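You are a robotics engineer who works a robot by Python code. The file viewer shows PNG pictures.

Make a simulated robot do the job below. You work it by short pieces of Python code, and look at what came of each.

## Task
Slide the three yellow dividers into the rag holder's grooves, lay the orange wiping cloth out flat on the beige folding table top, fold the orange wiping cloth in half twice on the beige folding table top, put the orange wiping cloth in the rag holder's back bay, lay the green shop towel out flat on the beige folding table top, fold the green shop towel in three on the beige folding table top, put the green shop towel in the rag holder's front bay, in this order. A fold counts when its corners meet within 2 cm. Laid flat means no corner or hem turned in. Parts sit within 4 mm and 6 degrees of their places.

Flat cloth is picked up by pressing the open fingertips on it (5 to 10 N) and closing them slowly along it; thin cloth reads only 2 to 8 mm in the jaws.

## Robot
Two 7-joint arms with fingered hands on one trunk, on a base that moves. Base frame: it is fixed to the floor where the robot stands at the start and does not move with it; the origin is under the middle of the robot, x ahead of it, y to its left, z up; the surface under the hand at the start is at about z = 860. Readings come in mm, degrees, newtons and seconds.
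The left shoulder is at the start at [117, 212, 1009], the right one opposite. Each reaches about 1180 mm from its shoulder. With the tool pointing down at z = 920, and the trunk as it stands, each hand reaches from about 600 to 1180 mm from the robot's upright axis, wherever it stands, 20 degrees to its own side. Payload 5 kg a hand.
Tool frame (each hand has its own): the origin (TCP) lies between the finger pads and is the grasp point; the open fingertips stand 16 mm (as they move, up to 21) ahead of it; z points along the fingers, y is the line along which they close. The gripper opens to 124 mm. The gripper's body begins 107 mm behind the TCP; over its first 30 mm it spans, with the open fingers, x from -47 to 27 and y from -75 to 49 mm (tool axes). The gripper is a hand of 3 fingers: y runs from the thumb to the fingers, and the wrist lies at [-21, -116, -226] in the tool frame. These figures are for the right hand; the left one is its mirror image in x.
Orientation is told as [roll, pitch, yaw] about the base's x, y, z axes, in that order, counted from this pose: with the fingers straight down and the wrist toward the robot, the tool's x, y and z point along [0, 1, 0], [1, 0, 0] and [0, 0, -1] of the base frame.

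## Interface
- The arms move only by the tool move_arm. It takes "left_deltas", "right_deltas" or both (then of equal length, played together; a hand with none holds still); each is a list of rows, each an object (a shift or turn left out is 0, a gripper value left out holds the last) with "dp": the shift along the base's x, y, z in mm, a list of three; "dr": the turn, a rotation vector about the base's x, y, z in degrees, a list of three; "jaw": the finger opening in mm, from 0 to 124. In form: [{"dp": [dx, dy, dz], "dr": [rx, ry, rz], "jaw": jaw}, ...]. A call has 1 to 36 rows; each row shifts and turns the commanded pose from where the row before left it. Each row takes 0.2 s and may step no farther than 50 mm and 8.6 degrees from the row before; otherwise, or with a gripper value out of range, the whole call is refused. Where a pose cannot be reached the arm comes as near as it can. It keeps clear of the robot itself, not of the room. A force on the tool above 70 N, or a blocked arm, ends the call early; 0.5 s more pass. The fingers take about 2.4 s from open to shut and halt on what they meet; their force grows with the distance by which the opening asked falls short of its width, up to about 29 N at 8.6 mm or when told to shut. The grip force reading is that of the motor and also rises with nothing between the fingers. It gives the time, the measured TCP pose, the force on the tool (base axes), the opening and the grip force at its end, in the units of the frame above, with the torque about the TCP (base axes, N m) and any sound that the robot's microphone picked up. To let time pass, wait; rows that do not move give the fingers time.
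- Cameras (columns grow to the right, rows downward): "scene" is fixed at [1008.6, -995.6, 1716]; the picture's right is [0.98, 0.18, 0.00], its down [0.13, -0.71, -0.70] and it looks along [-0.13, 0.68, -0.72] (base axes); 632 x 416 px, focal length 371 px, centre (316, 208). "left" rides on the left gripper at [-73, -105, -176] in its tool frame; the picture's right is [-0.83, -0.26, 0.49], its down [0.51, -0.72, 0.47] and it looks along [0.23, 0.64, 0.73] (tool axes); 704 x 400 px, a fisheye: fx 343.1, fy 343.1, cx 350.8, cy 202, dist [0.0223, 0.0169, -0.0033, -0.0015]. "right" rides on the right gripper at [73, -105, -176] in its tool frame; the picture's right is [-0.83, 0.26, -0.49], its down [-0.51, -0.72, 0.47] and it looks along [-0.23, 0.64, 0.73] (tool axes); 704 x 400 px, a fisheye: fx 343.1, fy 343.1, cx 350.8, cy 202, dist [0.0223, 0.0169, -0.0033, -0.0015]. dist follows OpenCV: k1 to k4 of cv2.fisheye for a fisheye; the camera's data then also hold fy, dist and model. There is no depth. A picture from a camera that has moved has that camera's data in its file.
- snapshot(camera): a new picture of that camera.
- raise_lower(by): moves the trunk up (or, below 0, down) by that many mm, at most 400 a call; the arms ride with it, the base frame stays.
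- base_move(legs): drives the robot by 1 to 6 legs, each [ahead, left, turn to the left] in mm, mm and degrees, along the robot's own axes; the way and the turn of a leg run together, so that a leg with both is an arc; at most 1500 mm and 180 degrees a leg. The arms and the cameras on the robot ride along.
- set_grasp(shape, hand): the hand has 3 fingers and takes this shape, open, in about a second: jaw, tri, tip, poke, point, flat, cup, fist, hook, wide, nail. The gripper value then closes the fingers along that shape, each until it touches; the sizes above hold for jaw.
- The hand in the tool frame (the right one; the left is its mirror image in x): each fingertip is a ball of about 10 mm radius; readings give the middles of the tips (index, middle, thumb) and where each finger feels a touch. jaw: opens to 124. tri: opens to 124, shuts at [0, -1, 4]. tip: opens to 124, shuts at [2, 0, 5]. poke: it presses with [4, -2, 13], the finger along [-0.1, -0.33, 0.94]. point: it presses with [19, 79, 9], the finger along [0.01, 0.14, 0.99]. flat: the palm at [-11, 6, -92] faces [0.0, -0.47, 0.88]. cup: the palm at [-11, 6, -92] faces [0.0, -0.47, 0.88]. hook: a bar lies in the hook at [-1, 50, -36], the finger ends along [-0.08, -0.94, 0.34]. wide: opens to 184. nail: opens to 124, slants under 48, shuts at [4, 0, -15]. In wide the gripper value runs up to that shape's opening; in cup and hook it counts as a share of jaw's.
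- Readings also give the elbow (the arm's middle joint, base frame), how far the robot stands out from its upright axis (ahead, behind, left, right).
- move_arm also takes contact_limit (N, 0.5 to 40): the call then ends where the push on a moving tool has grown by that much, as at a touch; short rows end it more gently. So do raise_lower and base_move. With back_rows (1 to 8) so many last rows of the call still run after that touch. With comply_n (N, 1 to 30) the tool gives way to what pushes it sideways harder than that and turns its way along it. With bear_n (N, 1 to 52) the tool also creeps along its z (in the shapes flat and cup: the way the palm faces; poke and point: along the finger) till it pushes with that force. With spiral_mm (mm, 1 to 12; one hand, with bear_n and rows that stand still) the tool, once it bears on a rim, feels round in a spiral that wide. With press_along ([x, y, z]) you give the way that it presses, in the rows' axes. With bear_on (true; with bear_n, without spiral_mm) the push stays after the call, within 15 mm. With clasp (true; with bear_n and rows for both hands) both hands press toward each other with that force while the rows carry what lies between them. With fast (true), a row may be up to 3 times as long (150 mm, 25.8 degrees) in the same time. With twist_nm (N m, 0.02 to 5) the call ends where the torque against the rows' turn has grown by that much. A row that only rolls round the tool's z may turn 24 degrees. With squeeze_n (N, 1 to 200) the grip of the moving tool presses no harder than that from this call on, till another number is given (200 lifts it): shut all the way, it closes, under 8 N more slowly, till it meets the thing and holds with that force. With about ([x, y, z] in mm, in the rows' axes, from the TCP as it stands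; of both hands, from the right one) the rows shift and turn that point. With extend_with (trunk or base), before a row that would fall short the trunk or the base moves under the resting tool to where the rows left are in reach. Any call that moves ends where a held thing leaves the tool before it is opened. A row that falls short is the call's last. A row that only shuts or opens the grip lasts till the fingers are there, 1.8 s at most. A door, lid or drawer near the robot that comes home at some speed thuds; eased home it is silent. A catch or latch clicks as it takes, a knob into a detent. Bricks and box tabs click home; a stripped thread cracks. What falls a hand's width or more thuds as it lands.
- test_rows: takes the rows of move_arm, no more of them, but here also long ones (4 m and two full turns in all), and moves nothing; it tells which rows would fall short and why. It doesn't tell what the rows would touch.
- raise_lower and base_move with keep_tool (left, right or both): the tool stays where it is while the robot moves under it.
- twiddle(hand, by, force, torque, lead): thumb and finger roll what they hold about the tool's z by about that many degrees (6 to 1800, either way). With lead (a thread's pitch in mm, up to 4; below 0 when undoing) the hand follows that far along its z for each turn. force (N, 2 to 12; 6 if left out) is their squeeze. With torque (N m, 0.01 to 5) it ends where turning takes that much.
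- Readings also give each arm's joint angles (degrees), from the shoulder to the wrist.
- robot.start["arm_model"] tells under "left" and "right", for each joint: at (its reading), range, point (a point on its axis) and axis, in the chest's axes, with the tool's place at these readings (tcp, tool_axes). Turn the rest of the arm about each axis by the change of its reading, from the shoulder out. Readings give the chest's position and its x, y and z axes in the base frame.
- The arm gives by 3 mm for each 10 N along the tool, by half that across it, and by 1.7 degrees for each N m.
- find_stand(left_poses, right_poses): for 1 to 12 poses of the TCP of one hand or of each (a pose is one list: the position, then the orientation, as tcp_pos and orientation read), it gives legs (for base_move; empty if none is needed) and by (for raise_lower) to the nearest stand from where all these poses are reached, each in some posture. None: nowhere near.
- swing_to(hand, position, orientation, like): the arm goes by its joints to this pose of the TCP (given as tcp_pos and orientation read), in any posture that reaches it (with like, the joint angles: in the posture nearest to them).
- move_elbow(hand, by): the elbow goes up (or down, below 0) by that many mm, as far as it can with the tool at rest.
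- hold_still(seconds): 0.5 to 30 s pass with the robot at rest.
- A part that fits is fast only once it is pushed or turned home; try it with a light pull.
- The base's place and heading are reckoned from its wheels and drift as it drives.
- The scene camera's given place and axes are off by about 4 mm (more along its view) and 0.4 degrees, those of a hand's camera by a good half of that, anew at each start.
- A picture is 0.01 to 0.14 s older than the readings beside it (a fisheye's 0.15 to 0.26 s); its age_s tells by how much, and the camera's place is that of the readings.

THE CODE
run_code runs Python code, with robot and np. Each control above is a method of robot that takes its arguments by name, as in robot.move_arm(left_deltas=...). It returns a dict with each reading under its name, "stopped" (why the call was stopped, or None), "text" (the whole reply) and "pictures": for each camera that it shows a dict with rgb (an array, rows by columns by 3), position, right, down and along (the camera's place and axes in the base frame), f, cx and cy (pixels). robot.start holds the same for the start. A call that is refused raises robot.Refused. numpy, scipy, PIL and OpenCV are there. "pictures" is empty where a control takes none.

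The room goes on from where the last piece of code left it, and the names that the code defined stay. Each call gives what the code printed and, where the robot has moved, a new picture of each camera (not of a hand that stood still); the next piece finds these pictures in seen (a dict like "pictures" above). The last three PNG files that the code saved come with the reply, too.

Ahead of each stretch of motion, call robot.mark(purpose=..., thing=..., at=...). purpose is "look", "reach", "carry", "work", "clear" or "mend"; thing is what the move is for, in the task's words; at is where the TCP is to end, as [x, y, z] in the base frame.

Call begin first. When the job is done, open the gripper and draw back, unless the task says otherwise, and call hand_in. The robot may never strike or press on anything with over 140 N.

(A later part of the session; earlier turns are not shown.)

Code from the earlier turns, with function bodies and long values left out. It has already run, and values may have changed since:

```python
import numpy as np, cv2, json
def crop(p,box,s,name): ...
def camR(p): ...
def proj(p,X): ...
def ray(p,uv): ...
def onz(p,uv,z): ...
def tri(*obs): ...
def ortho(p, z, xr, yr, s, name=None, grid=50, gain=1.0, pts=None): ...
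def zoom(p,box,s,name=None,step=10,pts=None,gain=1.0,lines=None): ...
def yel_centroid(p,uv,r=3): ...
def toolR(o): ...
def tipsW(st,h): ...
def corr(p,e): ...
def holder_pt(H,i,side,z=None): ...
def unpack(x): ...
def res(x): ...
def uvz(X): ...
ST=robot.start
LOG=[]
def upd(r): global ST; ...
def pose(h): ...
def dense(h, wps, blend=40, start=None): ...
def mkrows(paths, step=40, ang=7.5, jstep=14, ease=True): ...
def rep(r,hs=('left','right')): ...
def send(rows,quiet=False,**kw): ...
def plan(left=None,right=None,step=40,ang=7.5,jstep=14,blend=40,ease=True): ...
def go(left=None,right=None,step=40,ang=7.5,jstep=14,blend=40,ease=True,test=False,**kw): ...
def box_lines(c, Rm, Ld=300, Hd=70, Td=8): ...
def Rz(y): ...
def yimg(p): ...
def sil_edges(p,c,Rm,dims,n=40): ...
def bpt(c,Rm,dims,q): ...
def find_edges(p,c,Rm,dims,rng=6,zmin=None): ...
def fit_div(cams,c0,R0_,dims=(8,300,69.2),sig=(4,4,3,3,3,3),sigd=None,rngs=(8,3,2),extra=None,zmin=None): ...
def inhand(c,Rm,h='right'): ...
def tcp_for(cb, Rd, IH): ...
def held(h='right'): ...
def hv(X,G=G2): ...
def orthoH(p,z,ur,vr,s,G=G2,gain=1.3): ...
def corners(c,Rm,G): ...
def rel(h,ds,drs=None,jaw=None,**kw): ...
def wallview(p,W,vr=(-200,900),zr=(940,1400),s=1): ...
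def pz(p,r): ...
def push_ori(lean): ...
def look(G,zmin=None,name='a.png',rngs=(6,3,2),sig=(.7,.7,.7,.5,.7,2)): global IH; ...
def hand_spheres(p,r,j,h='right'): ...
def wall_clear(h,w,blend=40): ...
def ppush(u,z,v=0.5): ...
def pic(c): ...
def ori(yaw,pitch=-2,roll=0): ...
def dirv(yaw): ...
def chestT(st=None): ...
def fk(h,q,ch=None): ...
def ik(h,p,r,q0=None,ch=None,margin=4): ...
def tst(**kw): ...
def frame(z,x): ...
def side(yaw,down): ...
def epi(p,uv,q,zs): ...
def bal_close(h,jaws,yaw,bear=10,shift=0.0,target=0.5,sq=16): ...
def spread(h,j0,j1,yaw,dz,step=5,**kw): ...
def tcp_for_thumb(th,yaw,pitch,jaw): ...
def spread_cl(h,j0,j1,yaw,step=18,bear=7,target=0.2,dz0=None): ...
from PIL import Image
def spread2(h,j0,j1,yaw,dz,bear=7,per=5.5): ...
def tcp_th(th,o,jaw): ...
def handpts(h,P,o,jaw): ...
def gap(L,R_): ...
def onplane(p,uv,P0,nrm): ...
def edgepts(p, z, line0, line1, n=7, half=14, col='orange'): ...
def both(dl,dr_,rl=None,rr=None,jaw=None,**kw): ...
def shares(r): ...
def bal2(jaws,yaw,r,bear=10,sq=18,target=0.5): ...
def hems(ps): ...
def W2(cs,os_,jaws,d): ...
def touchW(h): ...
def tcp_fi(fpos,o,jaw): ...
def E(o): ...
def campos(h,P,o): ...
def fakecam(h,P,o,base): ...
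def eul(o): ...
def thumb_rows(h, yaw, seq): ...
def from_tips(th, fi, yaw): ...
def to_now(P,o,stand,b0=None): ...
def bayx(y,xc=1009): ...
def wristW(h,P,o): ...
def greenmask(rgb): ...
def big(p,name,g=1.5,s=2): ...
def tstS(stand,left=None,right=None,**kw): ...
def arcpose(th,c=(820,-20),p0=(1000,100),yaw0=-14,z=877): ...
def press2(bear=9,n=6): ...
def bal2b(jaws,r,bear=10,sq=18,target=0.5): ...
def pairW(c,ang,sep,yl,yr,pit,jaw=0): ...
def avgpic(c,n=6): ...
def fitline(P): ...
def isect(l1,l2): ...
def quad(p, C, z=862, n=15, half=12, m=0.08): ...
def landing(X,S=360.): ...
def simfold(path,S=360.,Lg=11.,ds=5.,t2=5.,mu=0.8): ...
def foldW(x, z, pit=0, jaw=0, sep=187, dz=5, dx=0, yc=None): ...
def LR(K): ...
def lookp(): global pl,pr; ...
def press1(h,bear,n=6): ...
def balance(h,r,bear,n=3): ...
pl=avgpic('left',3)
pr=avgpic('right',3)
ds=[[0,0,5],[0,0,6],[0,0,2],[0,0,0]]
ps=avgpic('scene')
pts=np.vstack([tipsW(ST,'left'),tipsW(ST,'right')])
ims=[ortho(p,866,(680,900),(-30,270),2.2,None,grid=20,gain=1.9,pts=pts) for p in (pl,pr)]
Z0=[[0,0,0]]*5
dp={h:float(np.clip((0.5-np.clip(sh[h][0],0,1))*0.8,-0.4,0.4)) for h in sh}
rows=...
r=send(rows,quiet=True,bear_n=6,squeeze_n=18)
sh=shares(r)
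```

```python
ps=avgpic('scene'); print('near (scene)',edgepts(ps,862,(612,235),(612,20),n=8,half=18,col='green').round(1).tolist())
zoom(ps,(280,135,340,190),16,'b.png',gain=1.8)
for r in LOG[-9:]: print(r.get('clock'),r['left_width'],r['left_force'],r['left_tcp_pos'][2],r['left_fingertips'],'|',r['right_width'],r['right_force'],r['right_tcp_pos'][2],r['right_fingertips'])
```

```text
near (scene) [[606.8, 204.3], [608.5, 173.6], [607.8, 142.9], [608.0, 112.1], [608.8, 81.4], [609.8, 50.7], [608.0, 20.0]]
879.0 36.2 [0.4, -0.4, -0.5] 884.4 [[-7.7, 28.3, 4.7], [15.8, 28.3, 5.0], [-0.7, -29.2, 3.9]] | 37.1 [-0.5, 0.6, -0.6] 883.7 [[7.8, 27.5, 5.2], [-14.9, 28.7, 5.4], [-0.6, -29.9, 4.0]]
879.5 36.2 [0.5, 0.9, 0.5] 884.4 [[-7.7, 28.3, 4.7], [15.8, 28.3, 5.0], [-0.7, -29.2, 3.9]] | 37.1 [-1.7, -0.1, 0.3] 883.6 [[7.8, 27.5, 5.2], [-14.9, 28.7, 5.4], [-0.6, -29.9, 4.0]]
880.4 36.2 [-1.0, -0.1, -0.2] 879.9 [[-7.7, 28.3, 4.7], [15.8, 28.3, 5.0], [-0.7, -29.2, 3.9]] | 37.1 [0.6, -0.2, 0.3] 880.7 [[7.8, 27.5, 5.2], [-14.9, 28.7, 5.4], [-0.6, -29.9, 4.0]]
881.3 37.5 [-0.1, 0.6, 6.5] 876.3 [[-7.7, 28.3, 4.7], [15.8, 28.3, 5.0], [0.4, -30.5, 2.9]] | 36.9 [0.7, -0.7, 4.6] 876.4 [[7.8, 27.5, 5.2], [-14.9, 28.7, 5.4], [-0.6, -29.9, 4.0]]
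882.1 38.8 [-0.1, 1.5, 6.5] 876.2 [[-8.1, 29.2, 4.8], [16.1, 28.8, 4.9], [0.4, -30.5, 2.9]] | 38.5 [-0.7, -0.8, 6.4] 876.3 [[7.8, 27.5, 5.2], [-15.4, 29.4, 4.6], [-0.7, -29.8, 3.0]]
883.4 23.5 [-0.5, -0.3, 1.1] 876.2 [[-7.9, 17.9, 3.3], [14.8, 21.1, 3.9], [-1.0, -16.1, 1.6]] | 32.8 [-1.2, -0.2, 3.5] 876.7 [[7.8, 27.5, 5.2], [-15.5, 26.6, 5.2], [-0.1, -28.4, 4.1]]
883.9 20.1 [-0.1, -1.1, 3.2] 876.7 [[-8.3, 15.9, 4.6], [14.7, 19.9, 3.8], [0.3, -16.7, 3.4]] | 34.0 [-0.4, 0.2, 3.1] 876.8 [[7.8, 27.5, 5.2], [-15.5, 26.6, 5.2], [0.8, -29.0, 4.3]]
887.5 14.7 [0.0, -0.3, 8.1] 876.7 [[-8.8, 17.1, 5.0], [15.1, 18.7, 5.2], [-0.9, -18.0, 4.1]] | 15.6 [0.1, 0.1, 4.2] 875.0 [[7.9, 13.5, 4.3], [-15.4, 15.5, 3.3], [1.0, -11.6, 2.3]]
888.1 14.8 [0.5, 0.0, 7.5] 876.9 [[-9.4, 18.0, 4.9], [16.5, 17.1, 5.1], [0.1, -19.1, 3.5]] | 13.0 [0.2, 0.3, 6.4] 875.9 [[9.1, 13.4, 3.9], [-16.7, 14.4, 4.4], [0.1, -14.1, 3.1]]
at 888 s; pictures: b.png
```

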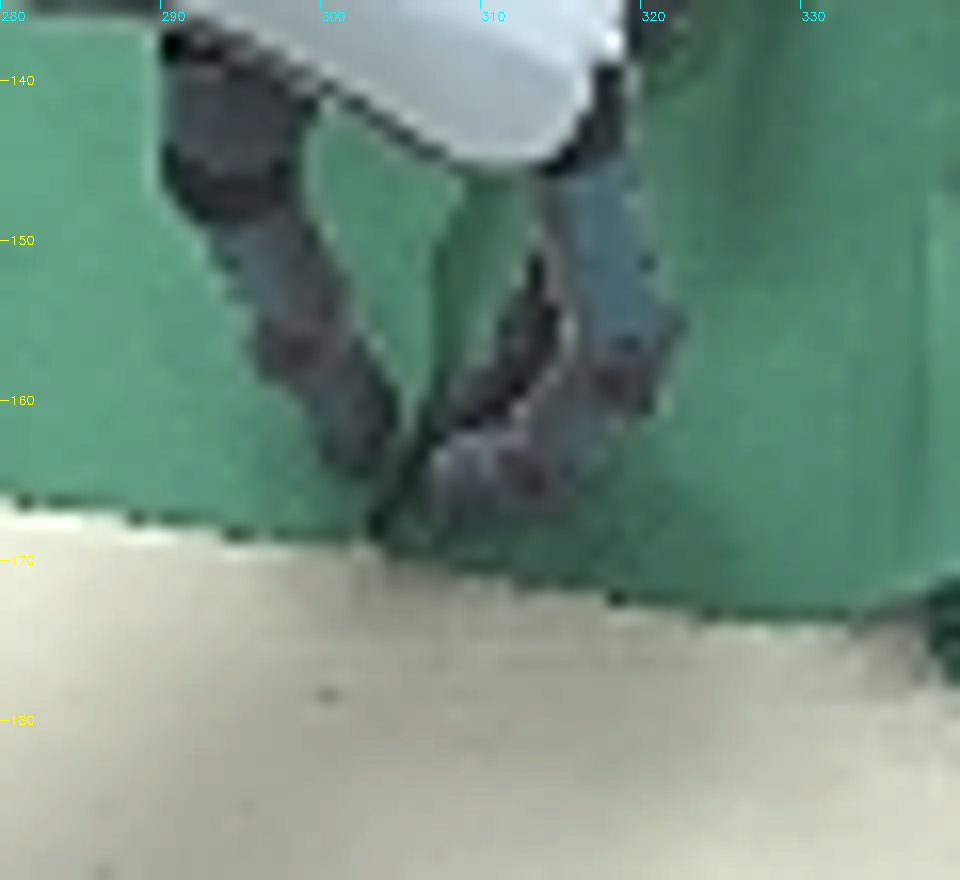

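```python
ds=[[0,0,6],[0,0,6],[0,0,1],[0,0,0]]
r=both(ds,ds,jaw=[19,24,36,44],quiet=True)
upd(robot.hold_still(seconds=0.5))
lookp(); ps=avgpic('scene')
zoom(ps,(280,135,340,190),16,'c.png',gain=1.8)
pts=np.vstack([tipsW(ST,'left'),tipsW(ST,'right')]); print(pts.round(1))
ims=[ortho(p,866,(680,900),(-30,270),2.2,None,grid=20,gain=1.9,pts=pts) for p in (pl,pr)]
Image.fromarray(np.hstack(ims)).save('b.png')
print('near (scene)',edgepts(ps,862,(606,235),(608,20),n=8,half=14,col='green').round(1).tolist())
```

```text
[[801.6 197.1 879. ]
 [802.8 220.8 878.8]
 [737.3 207.2 878.6]
 [802.8  37.5 880.2]
 [802.4  13.9 879.5]
 [739.4  30.3 881.6]]
near (scene) [[605.5, 204.3], [606.6, 173.6], [606.4, 142.9], [605.6, 112.1], [606.9, 81.4], [608.2, 50.7], [607.0, 20.0]]
at 890 s; pictures: scene, right, left, a.png, c.png, b.png
```

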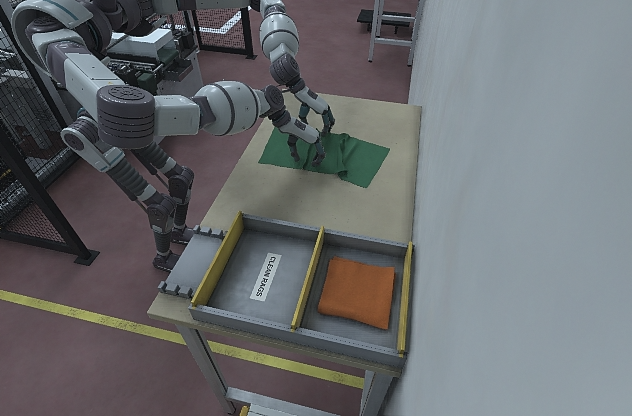

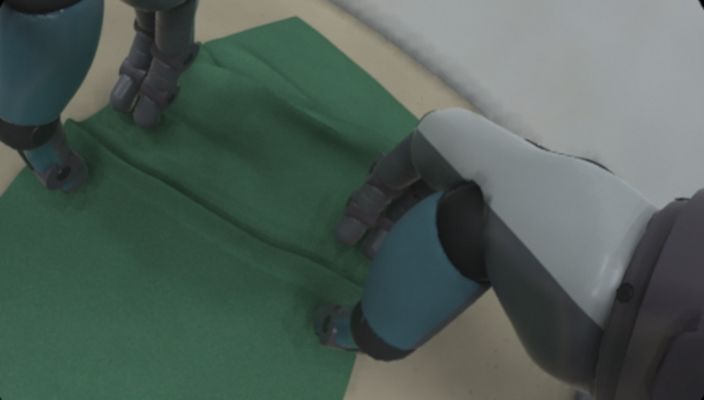

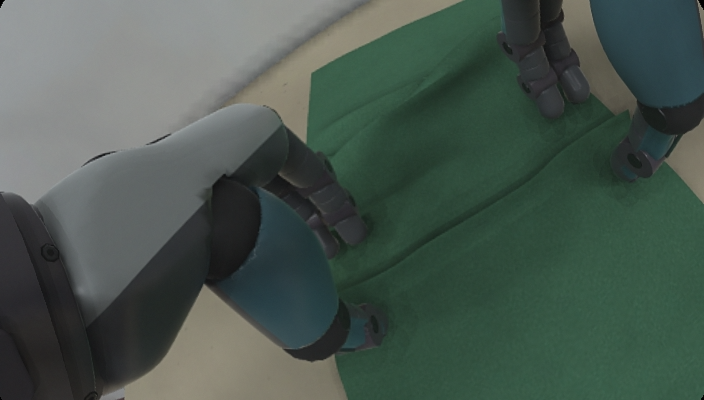

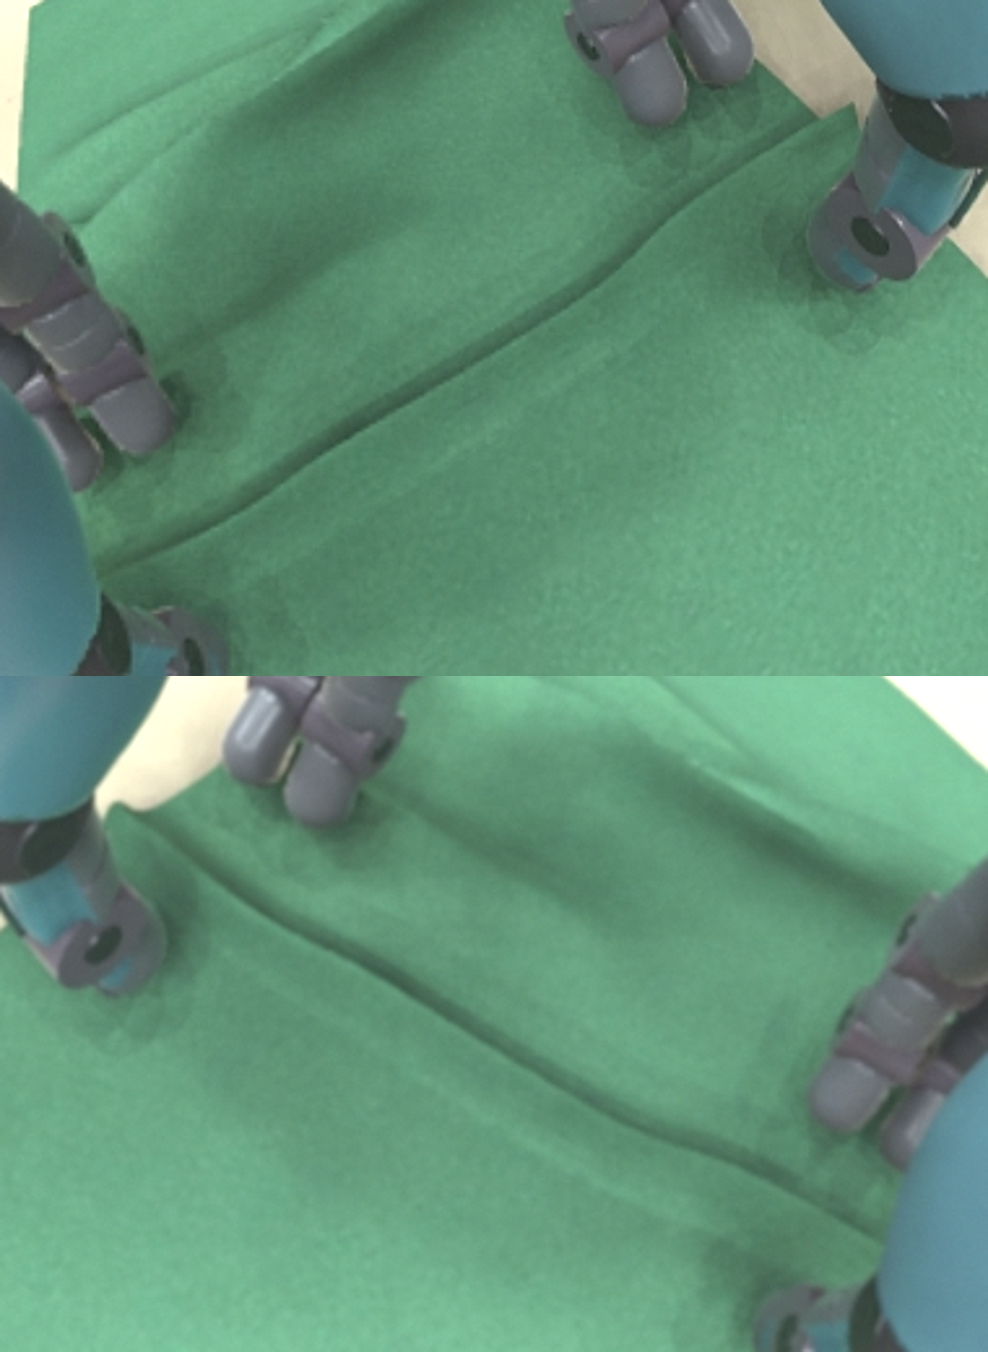

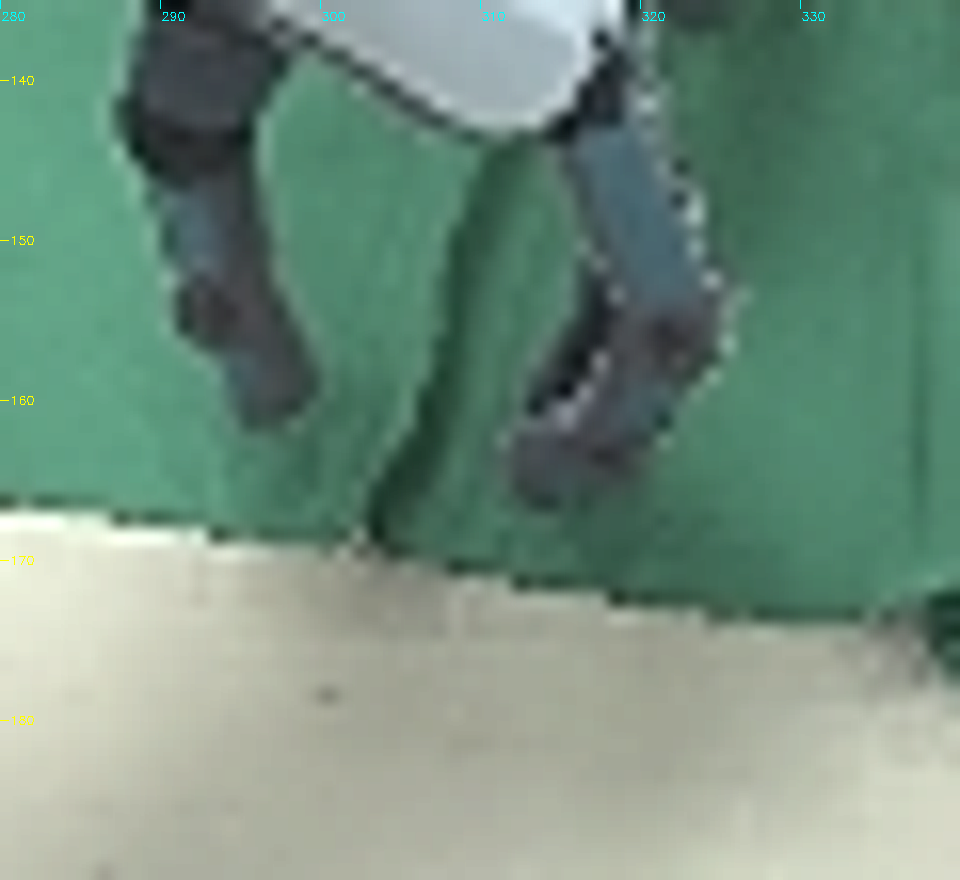

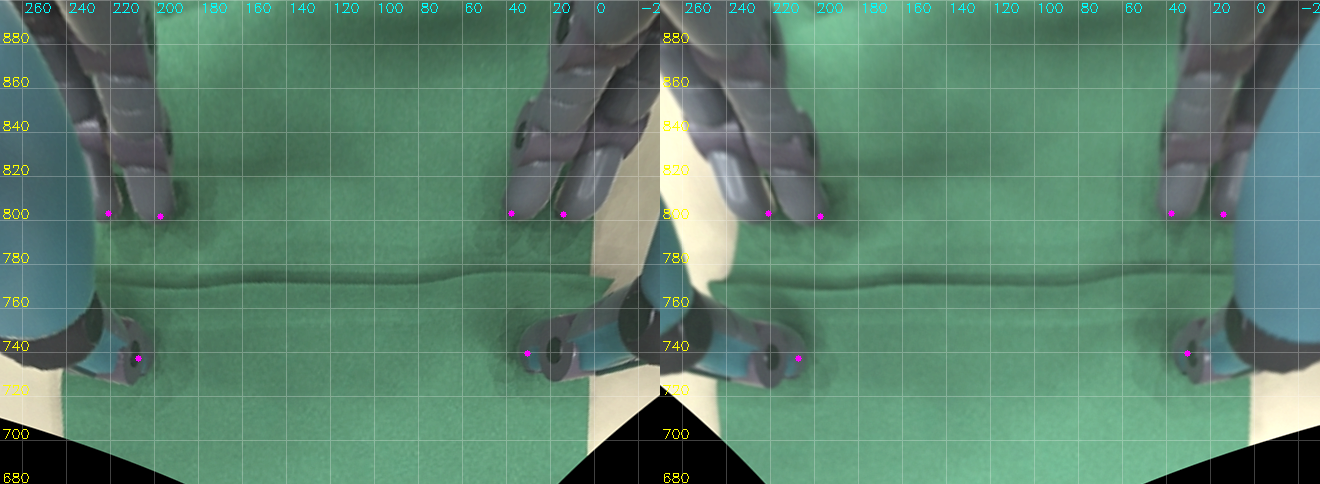

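```python
go(left=[((766,207,880),ori(-1.5,-0.3),44)],right=[((770.5,29,880),ori(0,-0.3),44)],quiet=True)
r=press2(11)
for k in range(3):
    if min((r.get(h+'_mean force') or r[h+'_force'])[2] for h in ('left','right'))>9: break
    r=both([[0,0,0]]*2,[[0,0,0]]*2,bear_n=11,quiet=True)
sh=shares(r)
def step2(js,sh,bear,gain=0.7):
    dp={h:float(np.clip((0.5-np.clip(sh[h][0],0,1))*gain,-0.4,0.4)) for h in sh}; k=len(js)
    D=[[0,0,-0.3]]*k+[[0,0,0]]*2
    r=both(D,D,[[0,dp['left'],0]]+[[0,0,0]]*(k+1),[[0,dp['right'],0]]+[[0,0,0]]*(k+1),jaw=list(js)+[js[-1]]*2,bear_n=bear,squeeze_n=18,quiet=True)
    print('jaw',js[-1]); sh=shares(r); print('  spreads',[round(sh[h][1]) for h in sh]); return r,sh
r,sh=step2([40,36,32],sh,11)
r,sh=step2([28,24,20],sh,11)
upd(robot.hold_still(seconds=0.5))
lookp()
Image.fromarray(np.hstack([zoom(pr,(20,80,180,220),5,None,step=0,gain=2.0),zoom(pl,(524,70,684,210),5,None,step=0,gain=2.0)])).save('c.png')
ps=avgpic('scene'); print('near (scene)',edgepts(ps,862,(616,235),(618,20),n=8,half=18,col='green').round(1).tolist())
zoom(ps,(280,135,340,190),16,'b.png',gain=1.8)
```

```text
left w 42.7 g 0.2 share -0.09 F 9.9 pitch 0.0 mid [765.1 208.4 872.1] z [871.3 871.6 872.8]
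  right w 43.3 g 0.0 share 0.40 F 11.1 pitch -0.4 mid [769.1  27.5 872.5] z [872.3 872.5 872.6]
jaw 32
  left w 31.6 g 0.0 share 0.91 F 6.1 pitch -0.8 mid [767.  208.2 872.5] z [871.7 871.4 873.5]
  right w 23.1 g 11.0 share -0.39 F 0.7 pitch -0.8 mid [774.6  28.3 873.3] z [872.3 871.8 874.6]
  spreads [55, 30]
jaw 20
  left w 19.9 g 0.1 share 0.21 F 12.8 pitch -0.8 mid [767.9 207.4 871.8] z [871.9 870.7 872.2]
  right w 16.3 g 1.6 share 0.45 F 9.0 pitch -0.7 mid [773.8  28.2 873.2] z [872.4 872.1 874.2]
  spreads [42, 27]
near (scene) [[621.5, 204.3], [622.8, 173.6], [623.1, 142.9], [623.1, 112.2], [623.4, 81.5], [624.5, 50.8], [623.2, 20.0]]
at 898 s; pictures: scene, right, left, a.png, c.png, b.png
```

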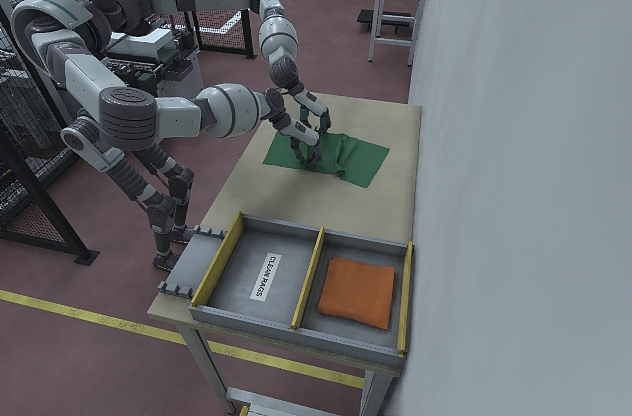

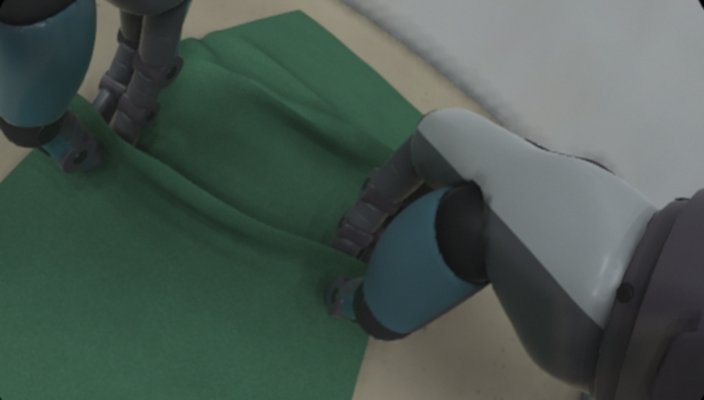

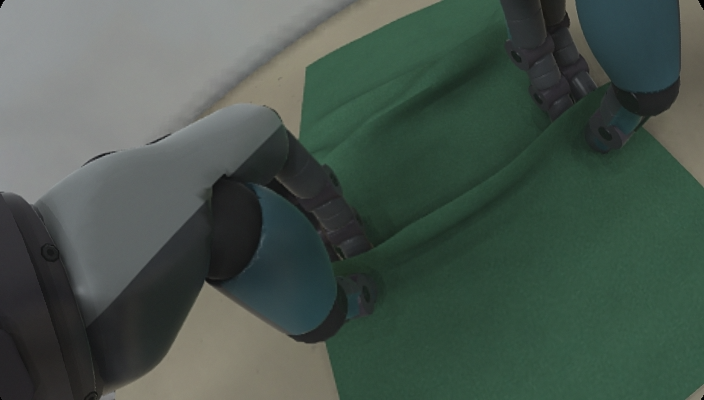

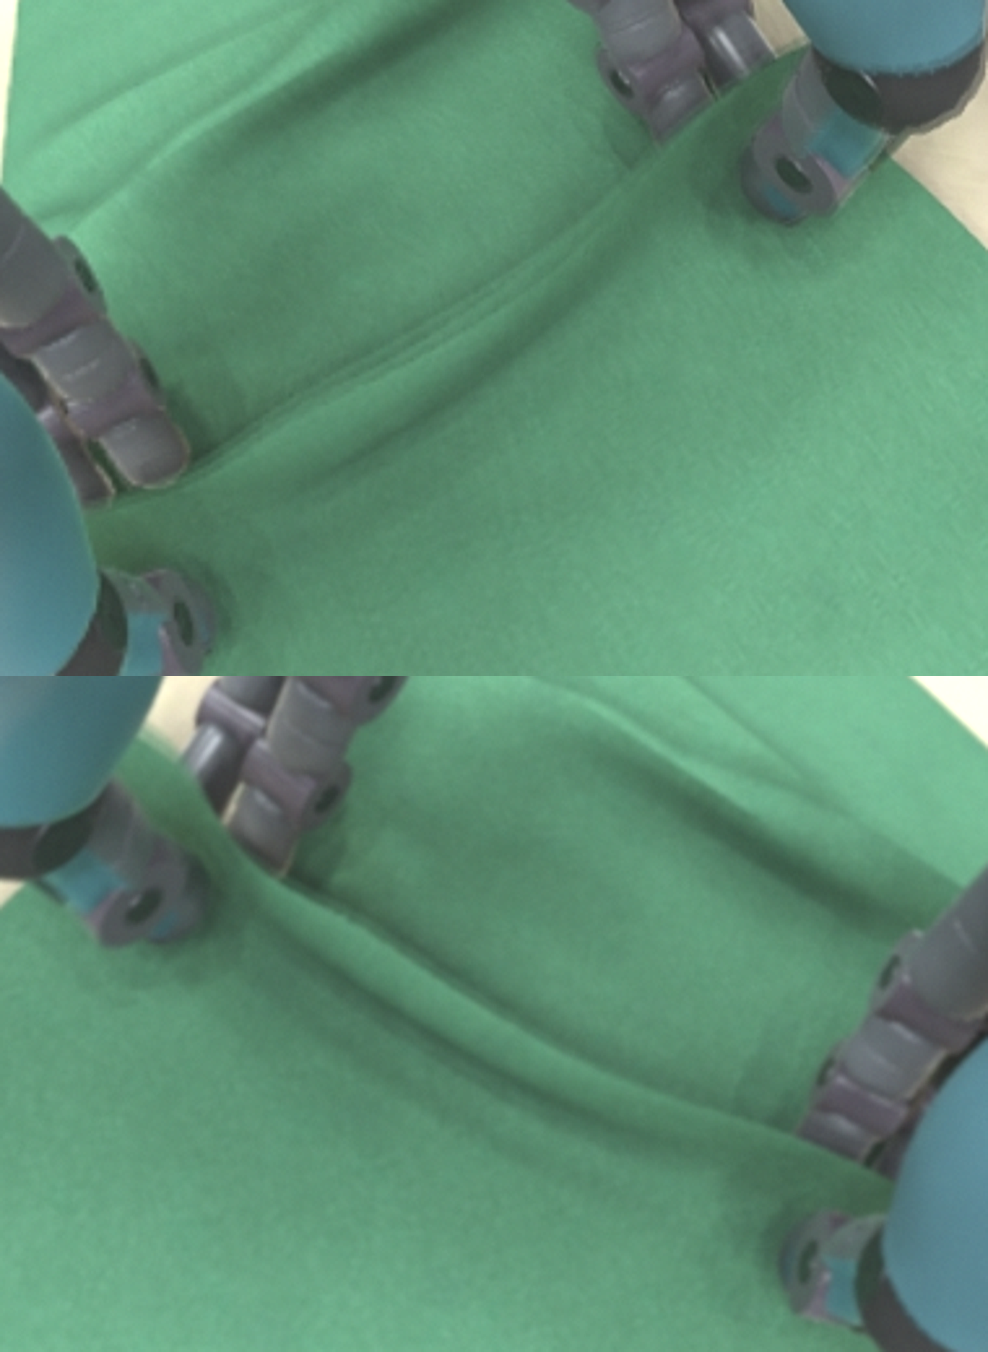

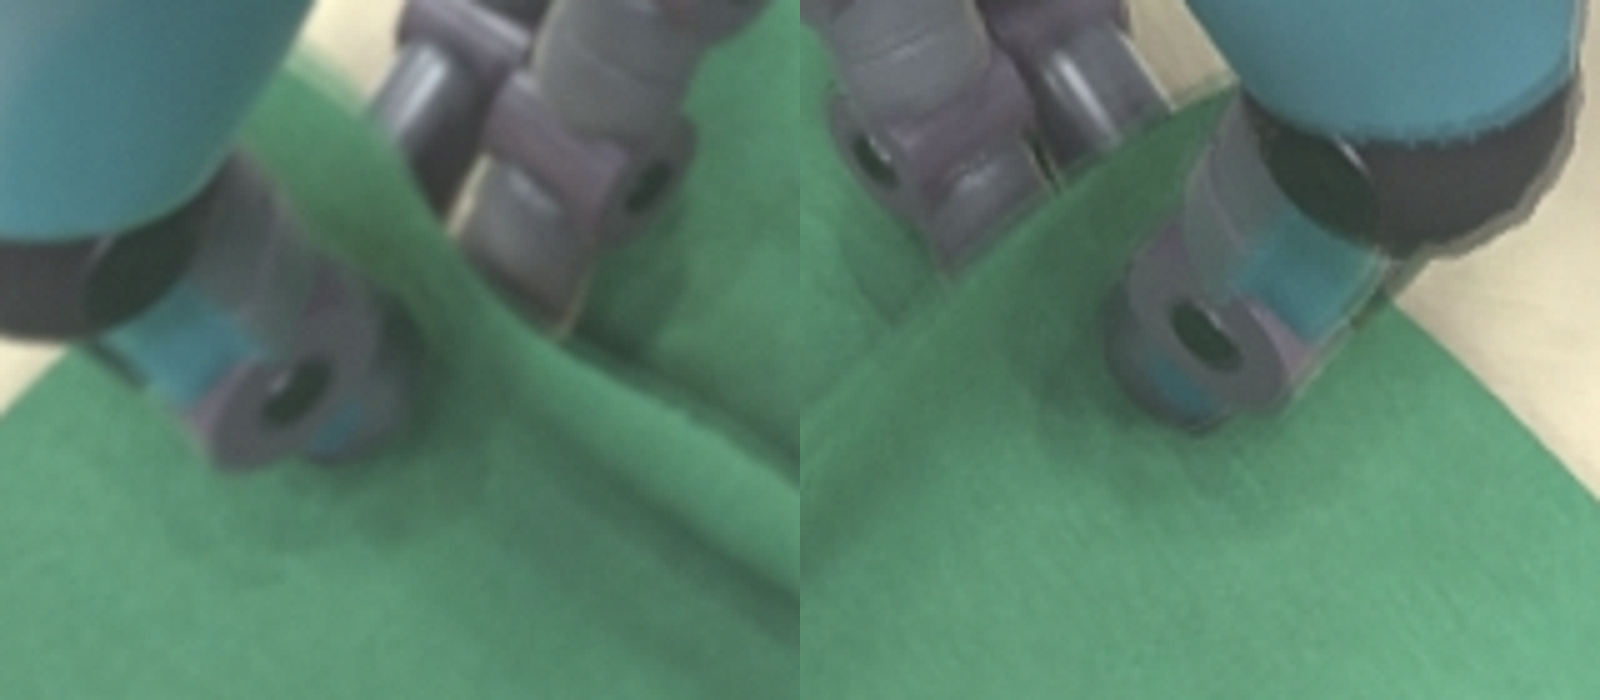

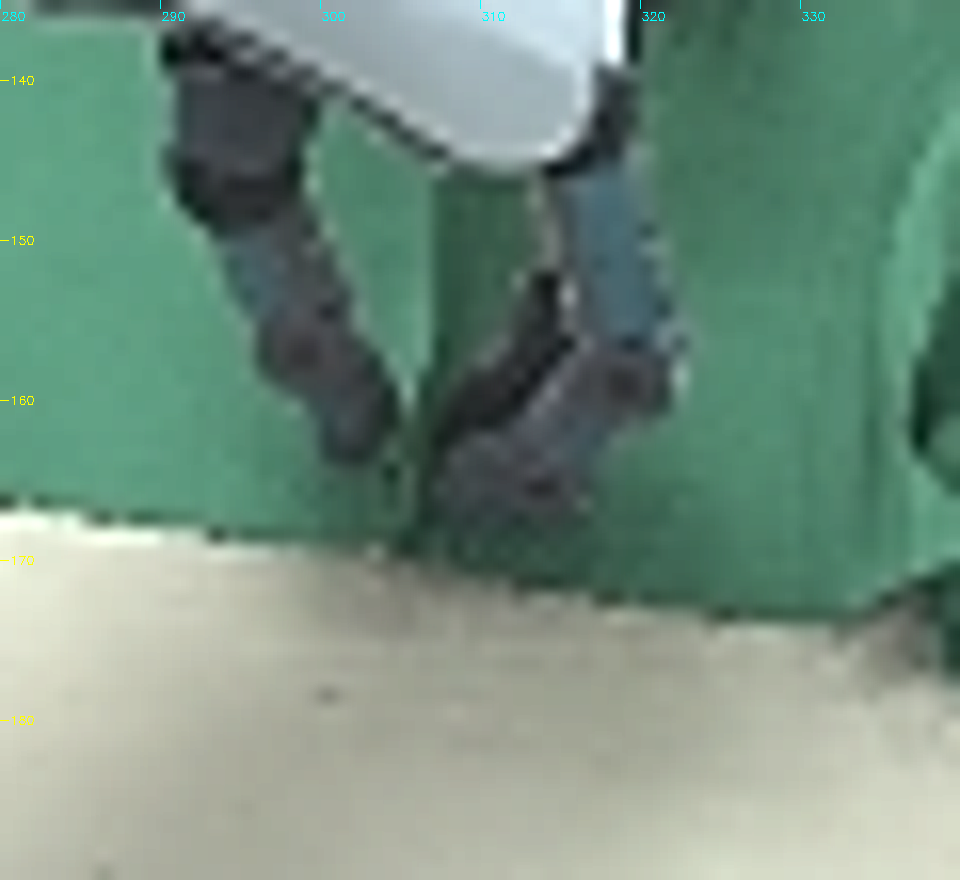

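```python
import inspect
lookp()
ps=pic('scene'); big(ps,'s.png',1.0) 
```

```text
at 898 s; pictures: a.png, s.png
```

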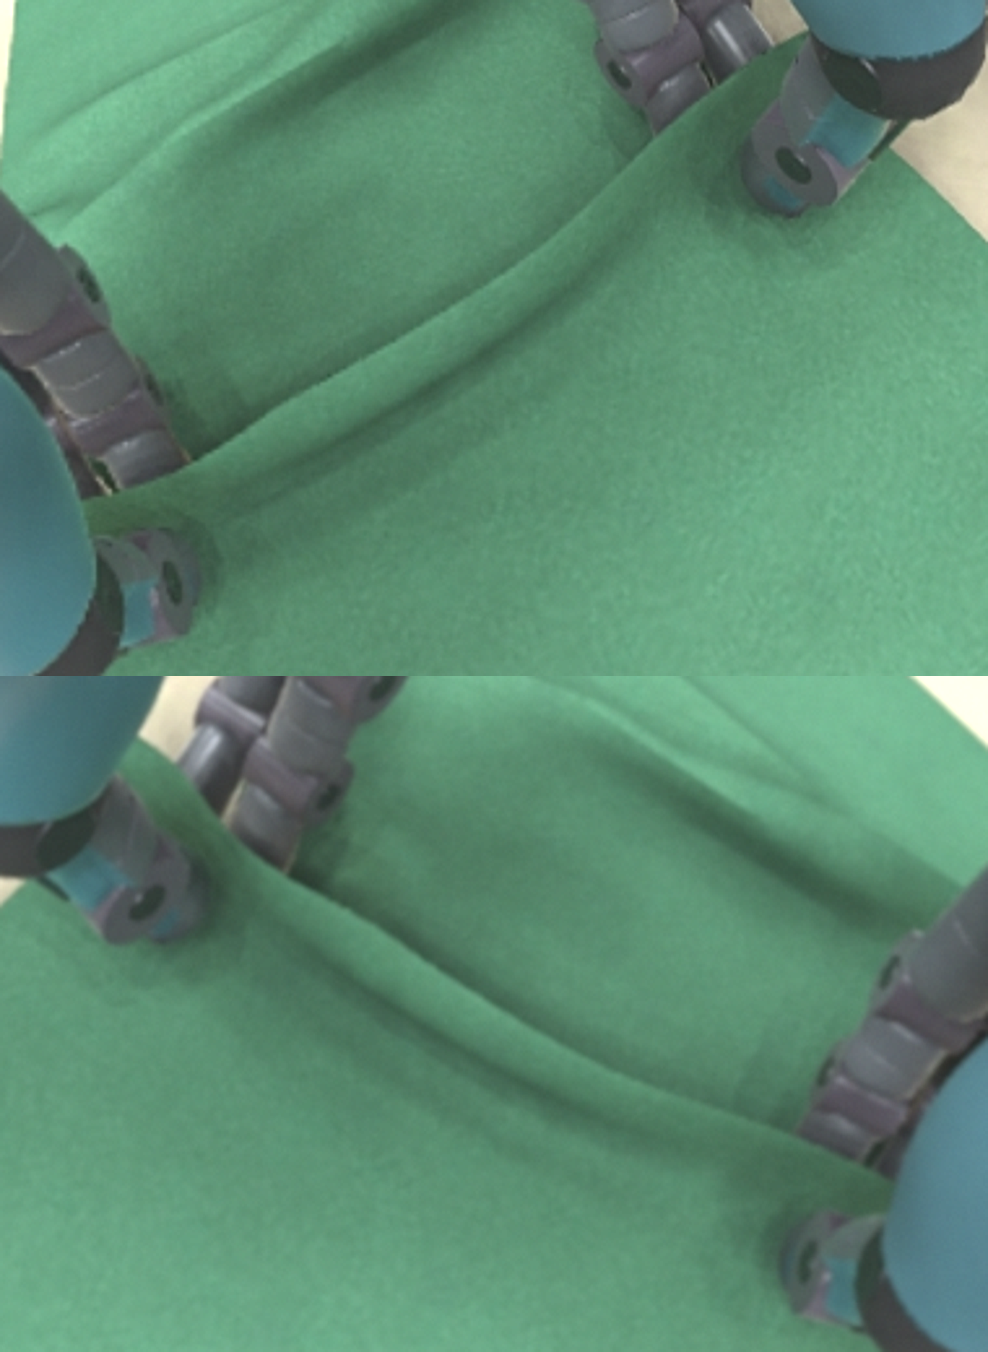

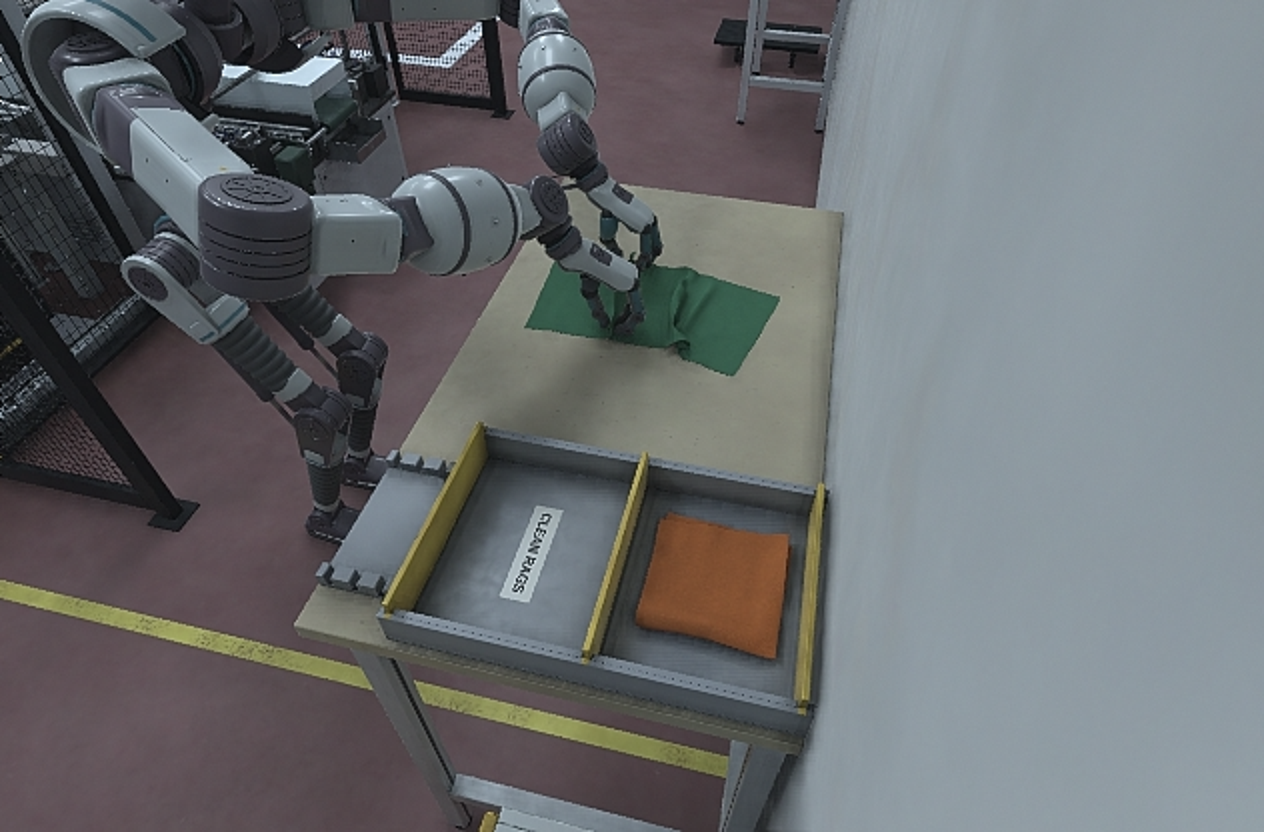

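```python
robot.mark(purpose='work',thing='green shop towel',at=[770,118,877])
r,sh=step2([16,12,8,4,0],sh,6)
print(r['text'][:1200])
lookp()
```

```text
jaw 0
  left w 7.0 g 18.3 share 1.00 F 6.4 pitch -1.0 mid [767.8 209.  872.1] z [871.1 871.5 872.9]
  right w 8.2 g 18.0 share 0.27 F 6.5 pitch -0.4 mid [772.6  27.6 872.8] z [872.8 871.1 873.5]
  spreads [22, 20]
clock: 900.7
left_tcp_pos: [766.4, 207.0, 874.8]
left_orientation: [-0.5, -1.0, -1.5]
left_force: [-0.7, -0.5, 6.4]
left_mean force: [0.04, -0.02, 6.42]
left_ft_torque: [-0.04, -0.09, 0.01]
left_width: 7.0
left_grasp_force: 18.3
left_shape: jaw
left_fingertips: [[-7.4, 12.5, 4.0], [15.8, 11.7, 3.4], [0.0, -9.6, 1.7]]
left_joint angles: [110.1, 37.4, -105.0, 104.8, 42.4, -63.3, 82.9]
left_elbow: [463.0, 613.0, 1227.1]
right_tcp_pos: [772.5, 29.3, 874.8]
right_orientation: [-0.2, -0.4, 0.1]
right_force: [0.5, 0.2, 6.0]
right_mean force: [-0.79, 0.19, 6.45]
right_ft_torque: [0.0, 0.04, -0.01]
right_width: 8.2
right_grasp_force: 18.0
right_shape: jaw
right_fingertips: [[8.5, 8.7, 2.0], [-15.0, 10.9, 3.8], [-0.2, -9.7, 1.2]]
right_touch: [-, -, [5.7, -14.2, 14.6]]
right_joint angles: [113.5, 40.3, -109.3, 104.8, -135.8, 60.2, -97.6]
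right_elbow: [453.1, -355.8, 1247.8]
left joints allow a turn about the tool's z of: [50.0, -40.0]
right joints allow a turn about the tool's z of: [300.0, -40.0]
trunk travel left (down, up): [-460.0, 104.0]
robot x, y, heading: [-0.1, 141.0, -0.2]
stands out: [835.0, 260.0, 560.0, 583.0]
chest position: [45.9, 140.9, 1276.1]
chest axes: [[0.909, -0.003, -0
at 901 s; pictures: scene, right, left, a.png
```

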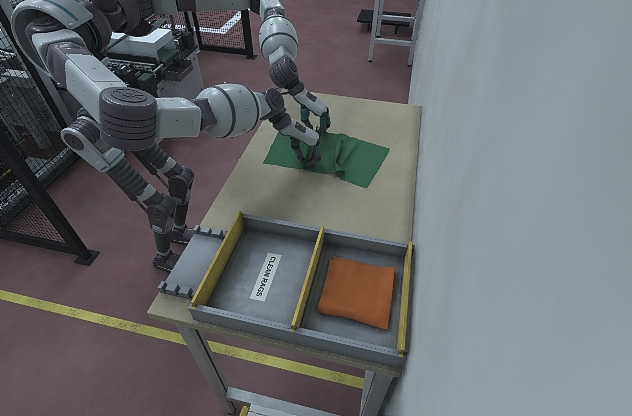

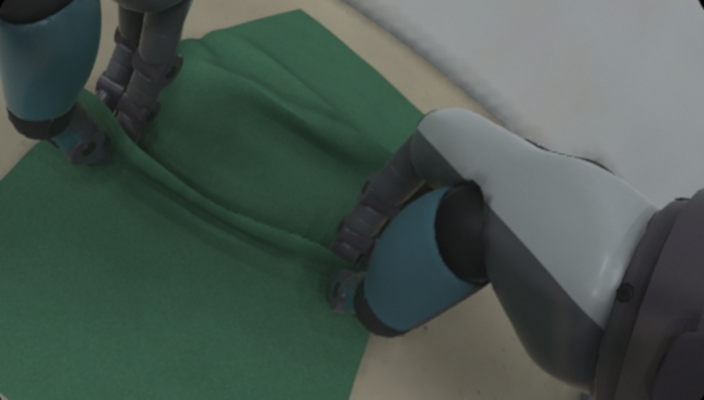

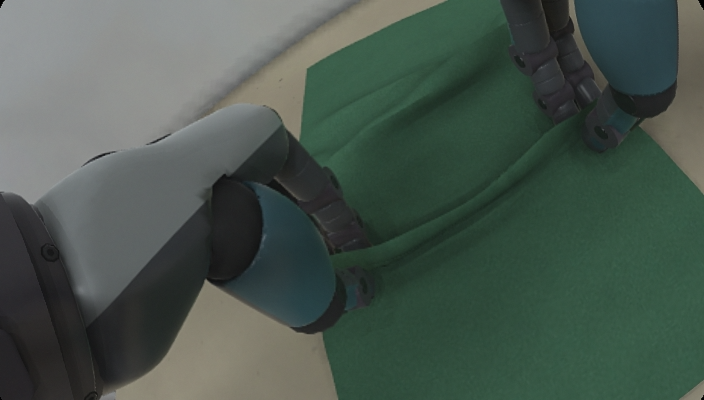

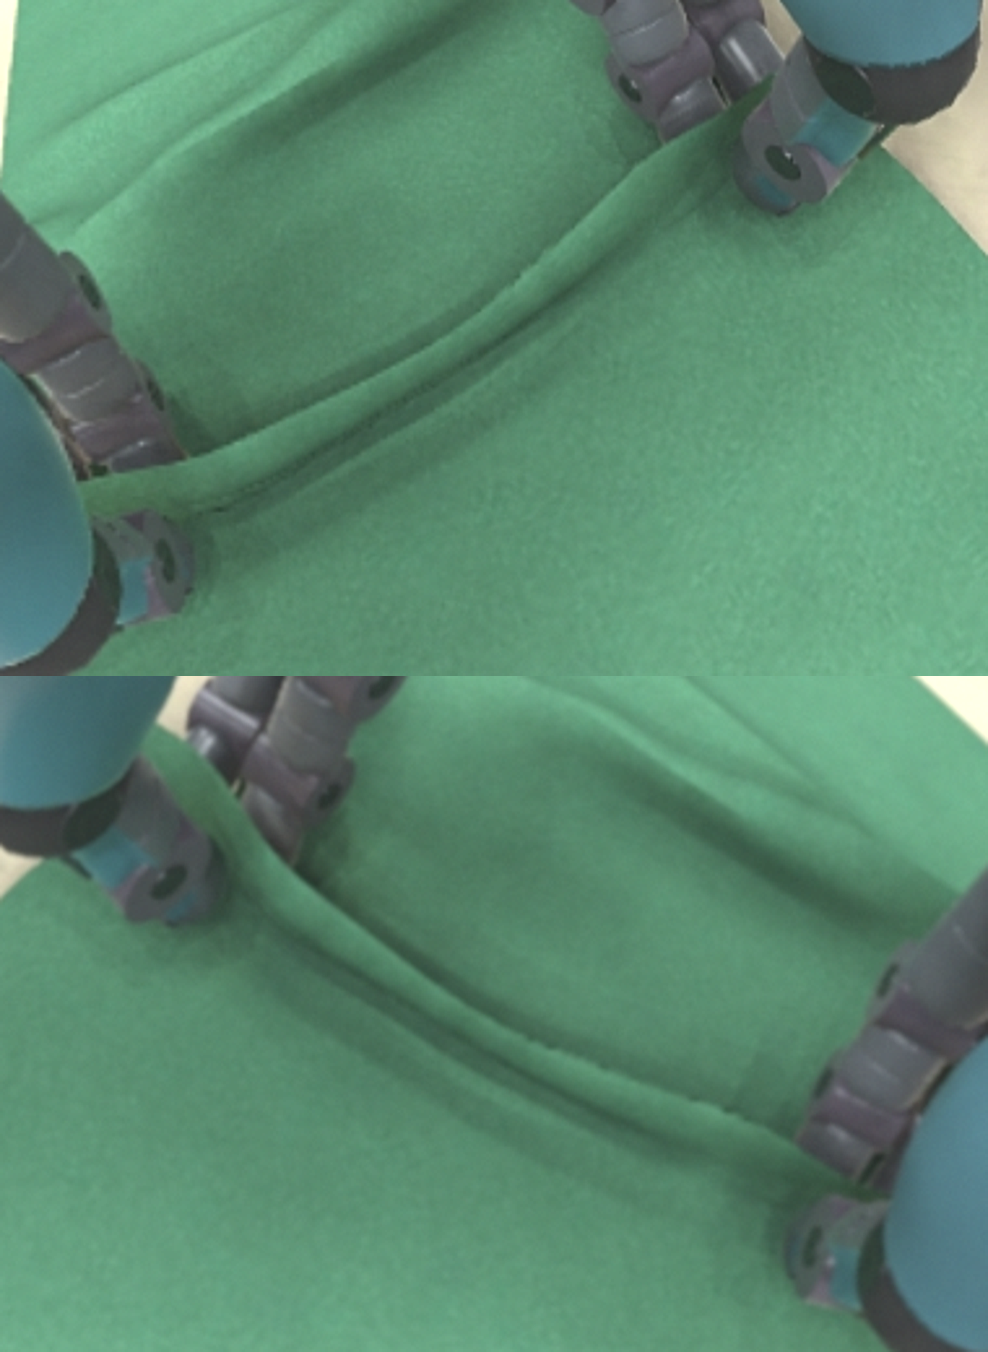

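```python
ps0=avgpic('scene',6); pl0,pr0=pl,pr
robot.mark(purpose='work',thing='green shop towel',at=[770,118,915])
D=[[0,0,4],[0,0,8],[0,0,12],[0,0,12],[0,0,6]]
r=both(D,D)
lookp()
```

```text
left [767.5, 206.8, 914.0] [-0.5, -0.6, -1.4] F [0.7, -0.5, 0.0] T [0.03, -0.02, 0.02] w 6.8 g 18.0
right [772.3, 29.3, 913.9] [-0.2, -0.3, 0.0] F [0.1, -0.4, 0.2] T [-0.01, -0.02, 0.01] w 8.1 g 17.7
  | left joints allow a turn about the tool's z of: [220.0, -40.0] / right joints allow a turn about the tool's z of: [300.0, -40.0] / stops so far: 1
at 902 s; pictures: scene, right, left, a.png
```

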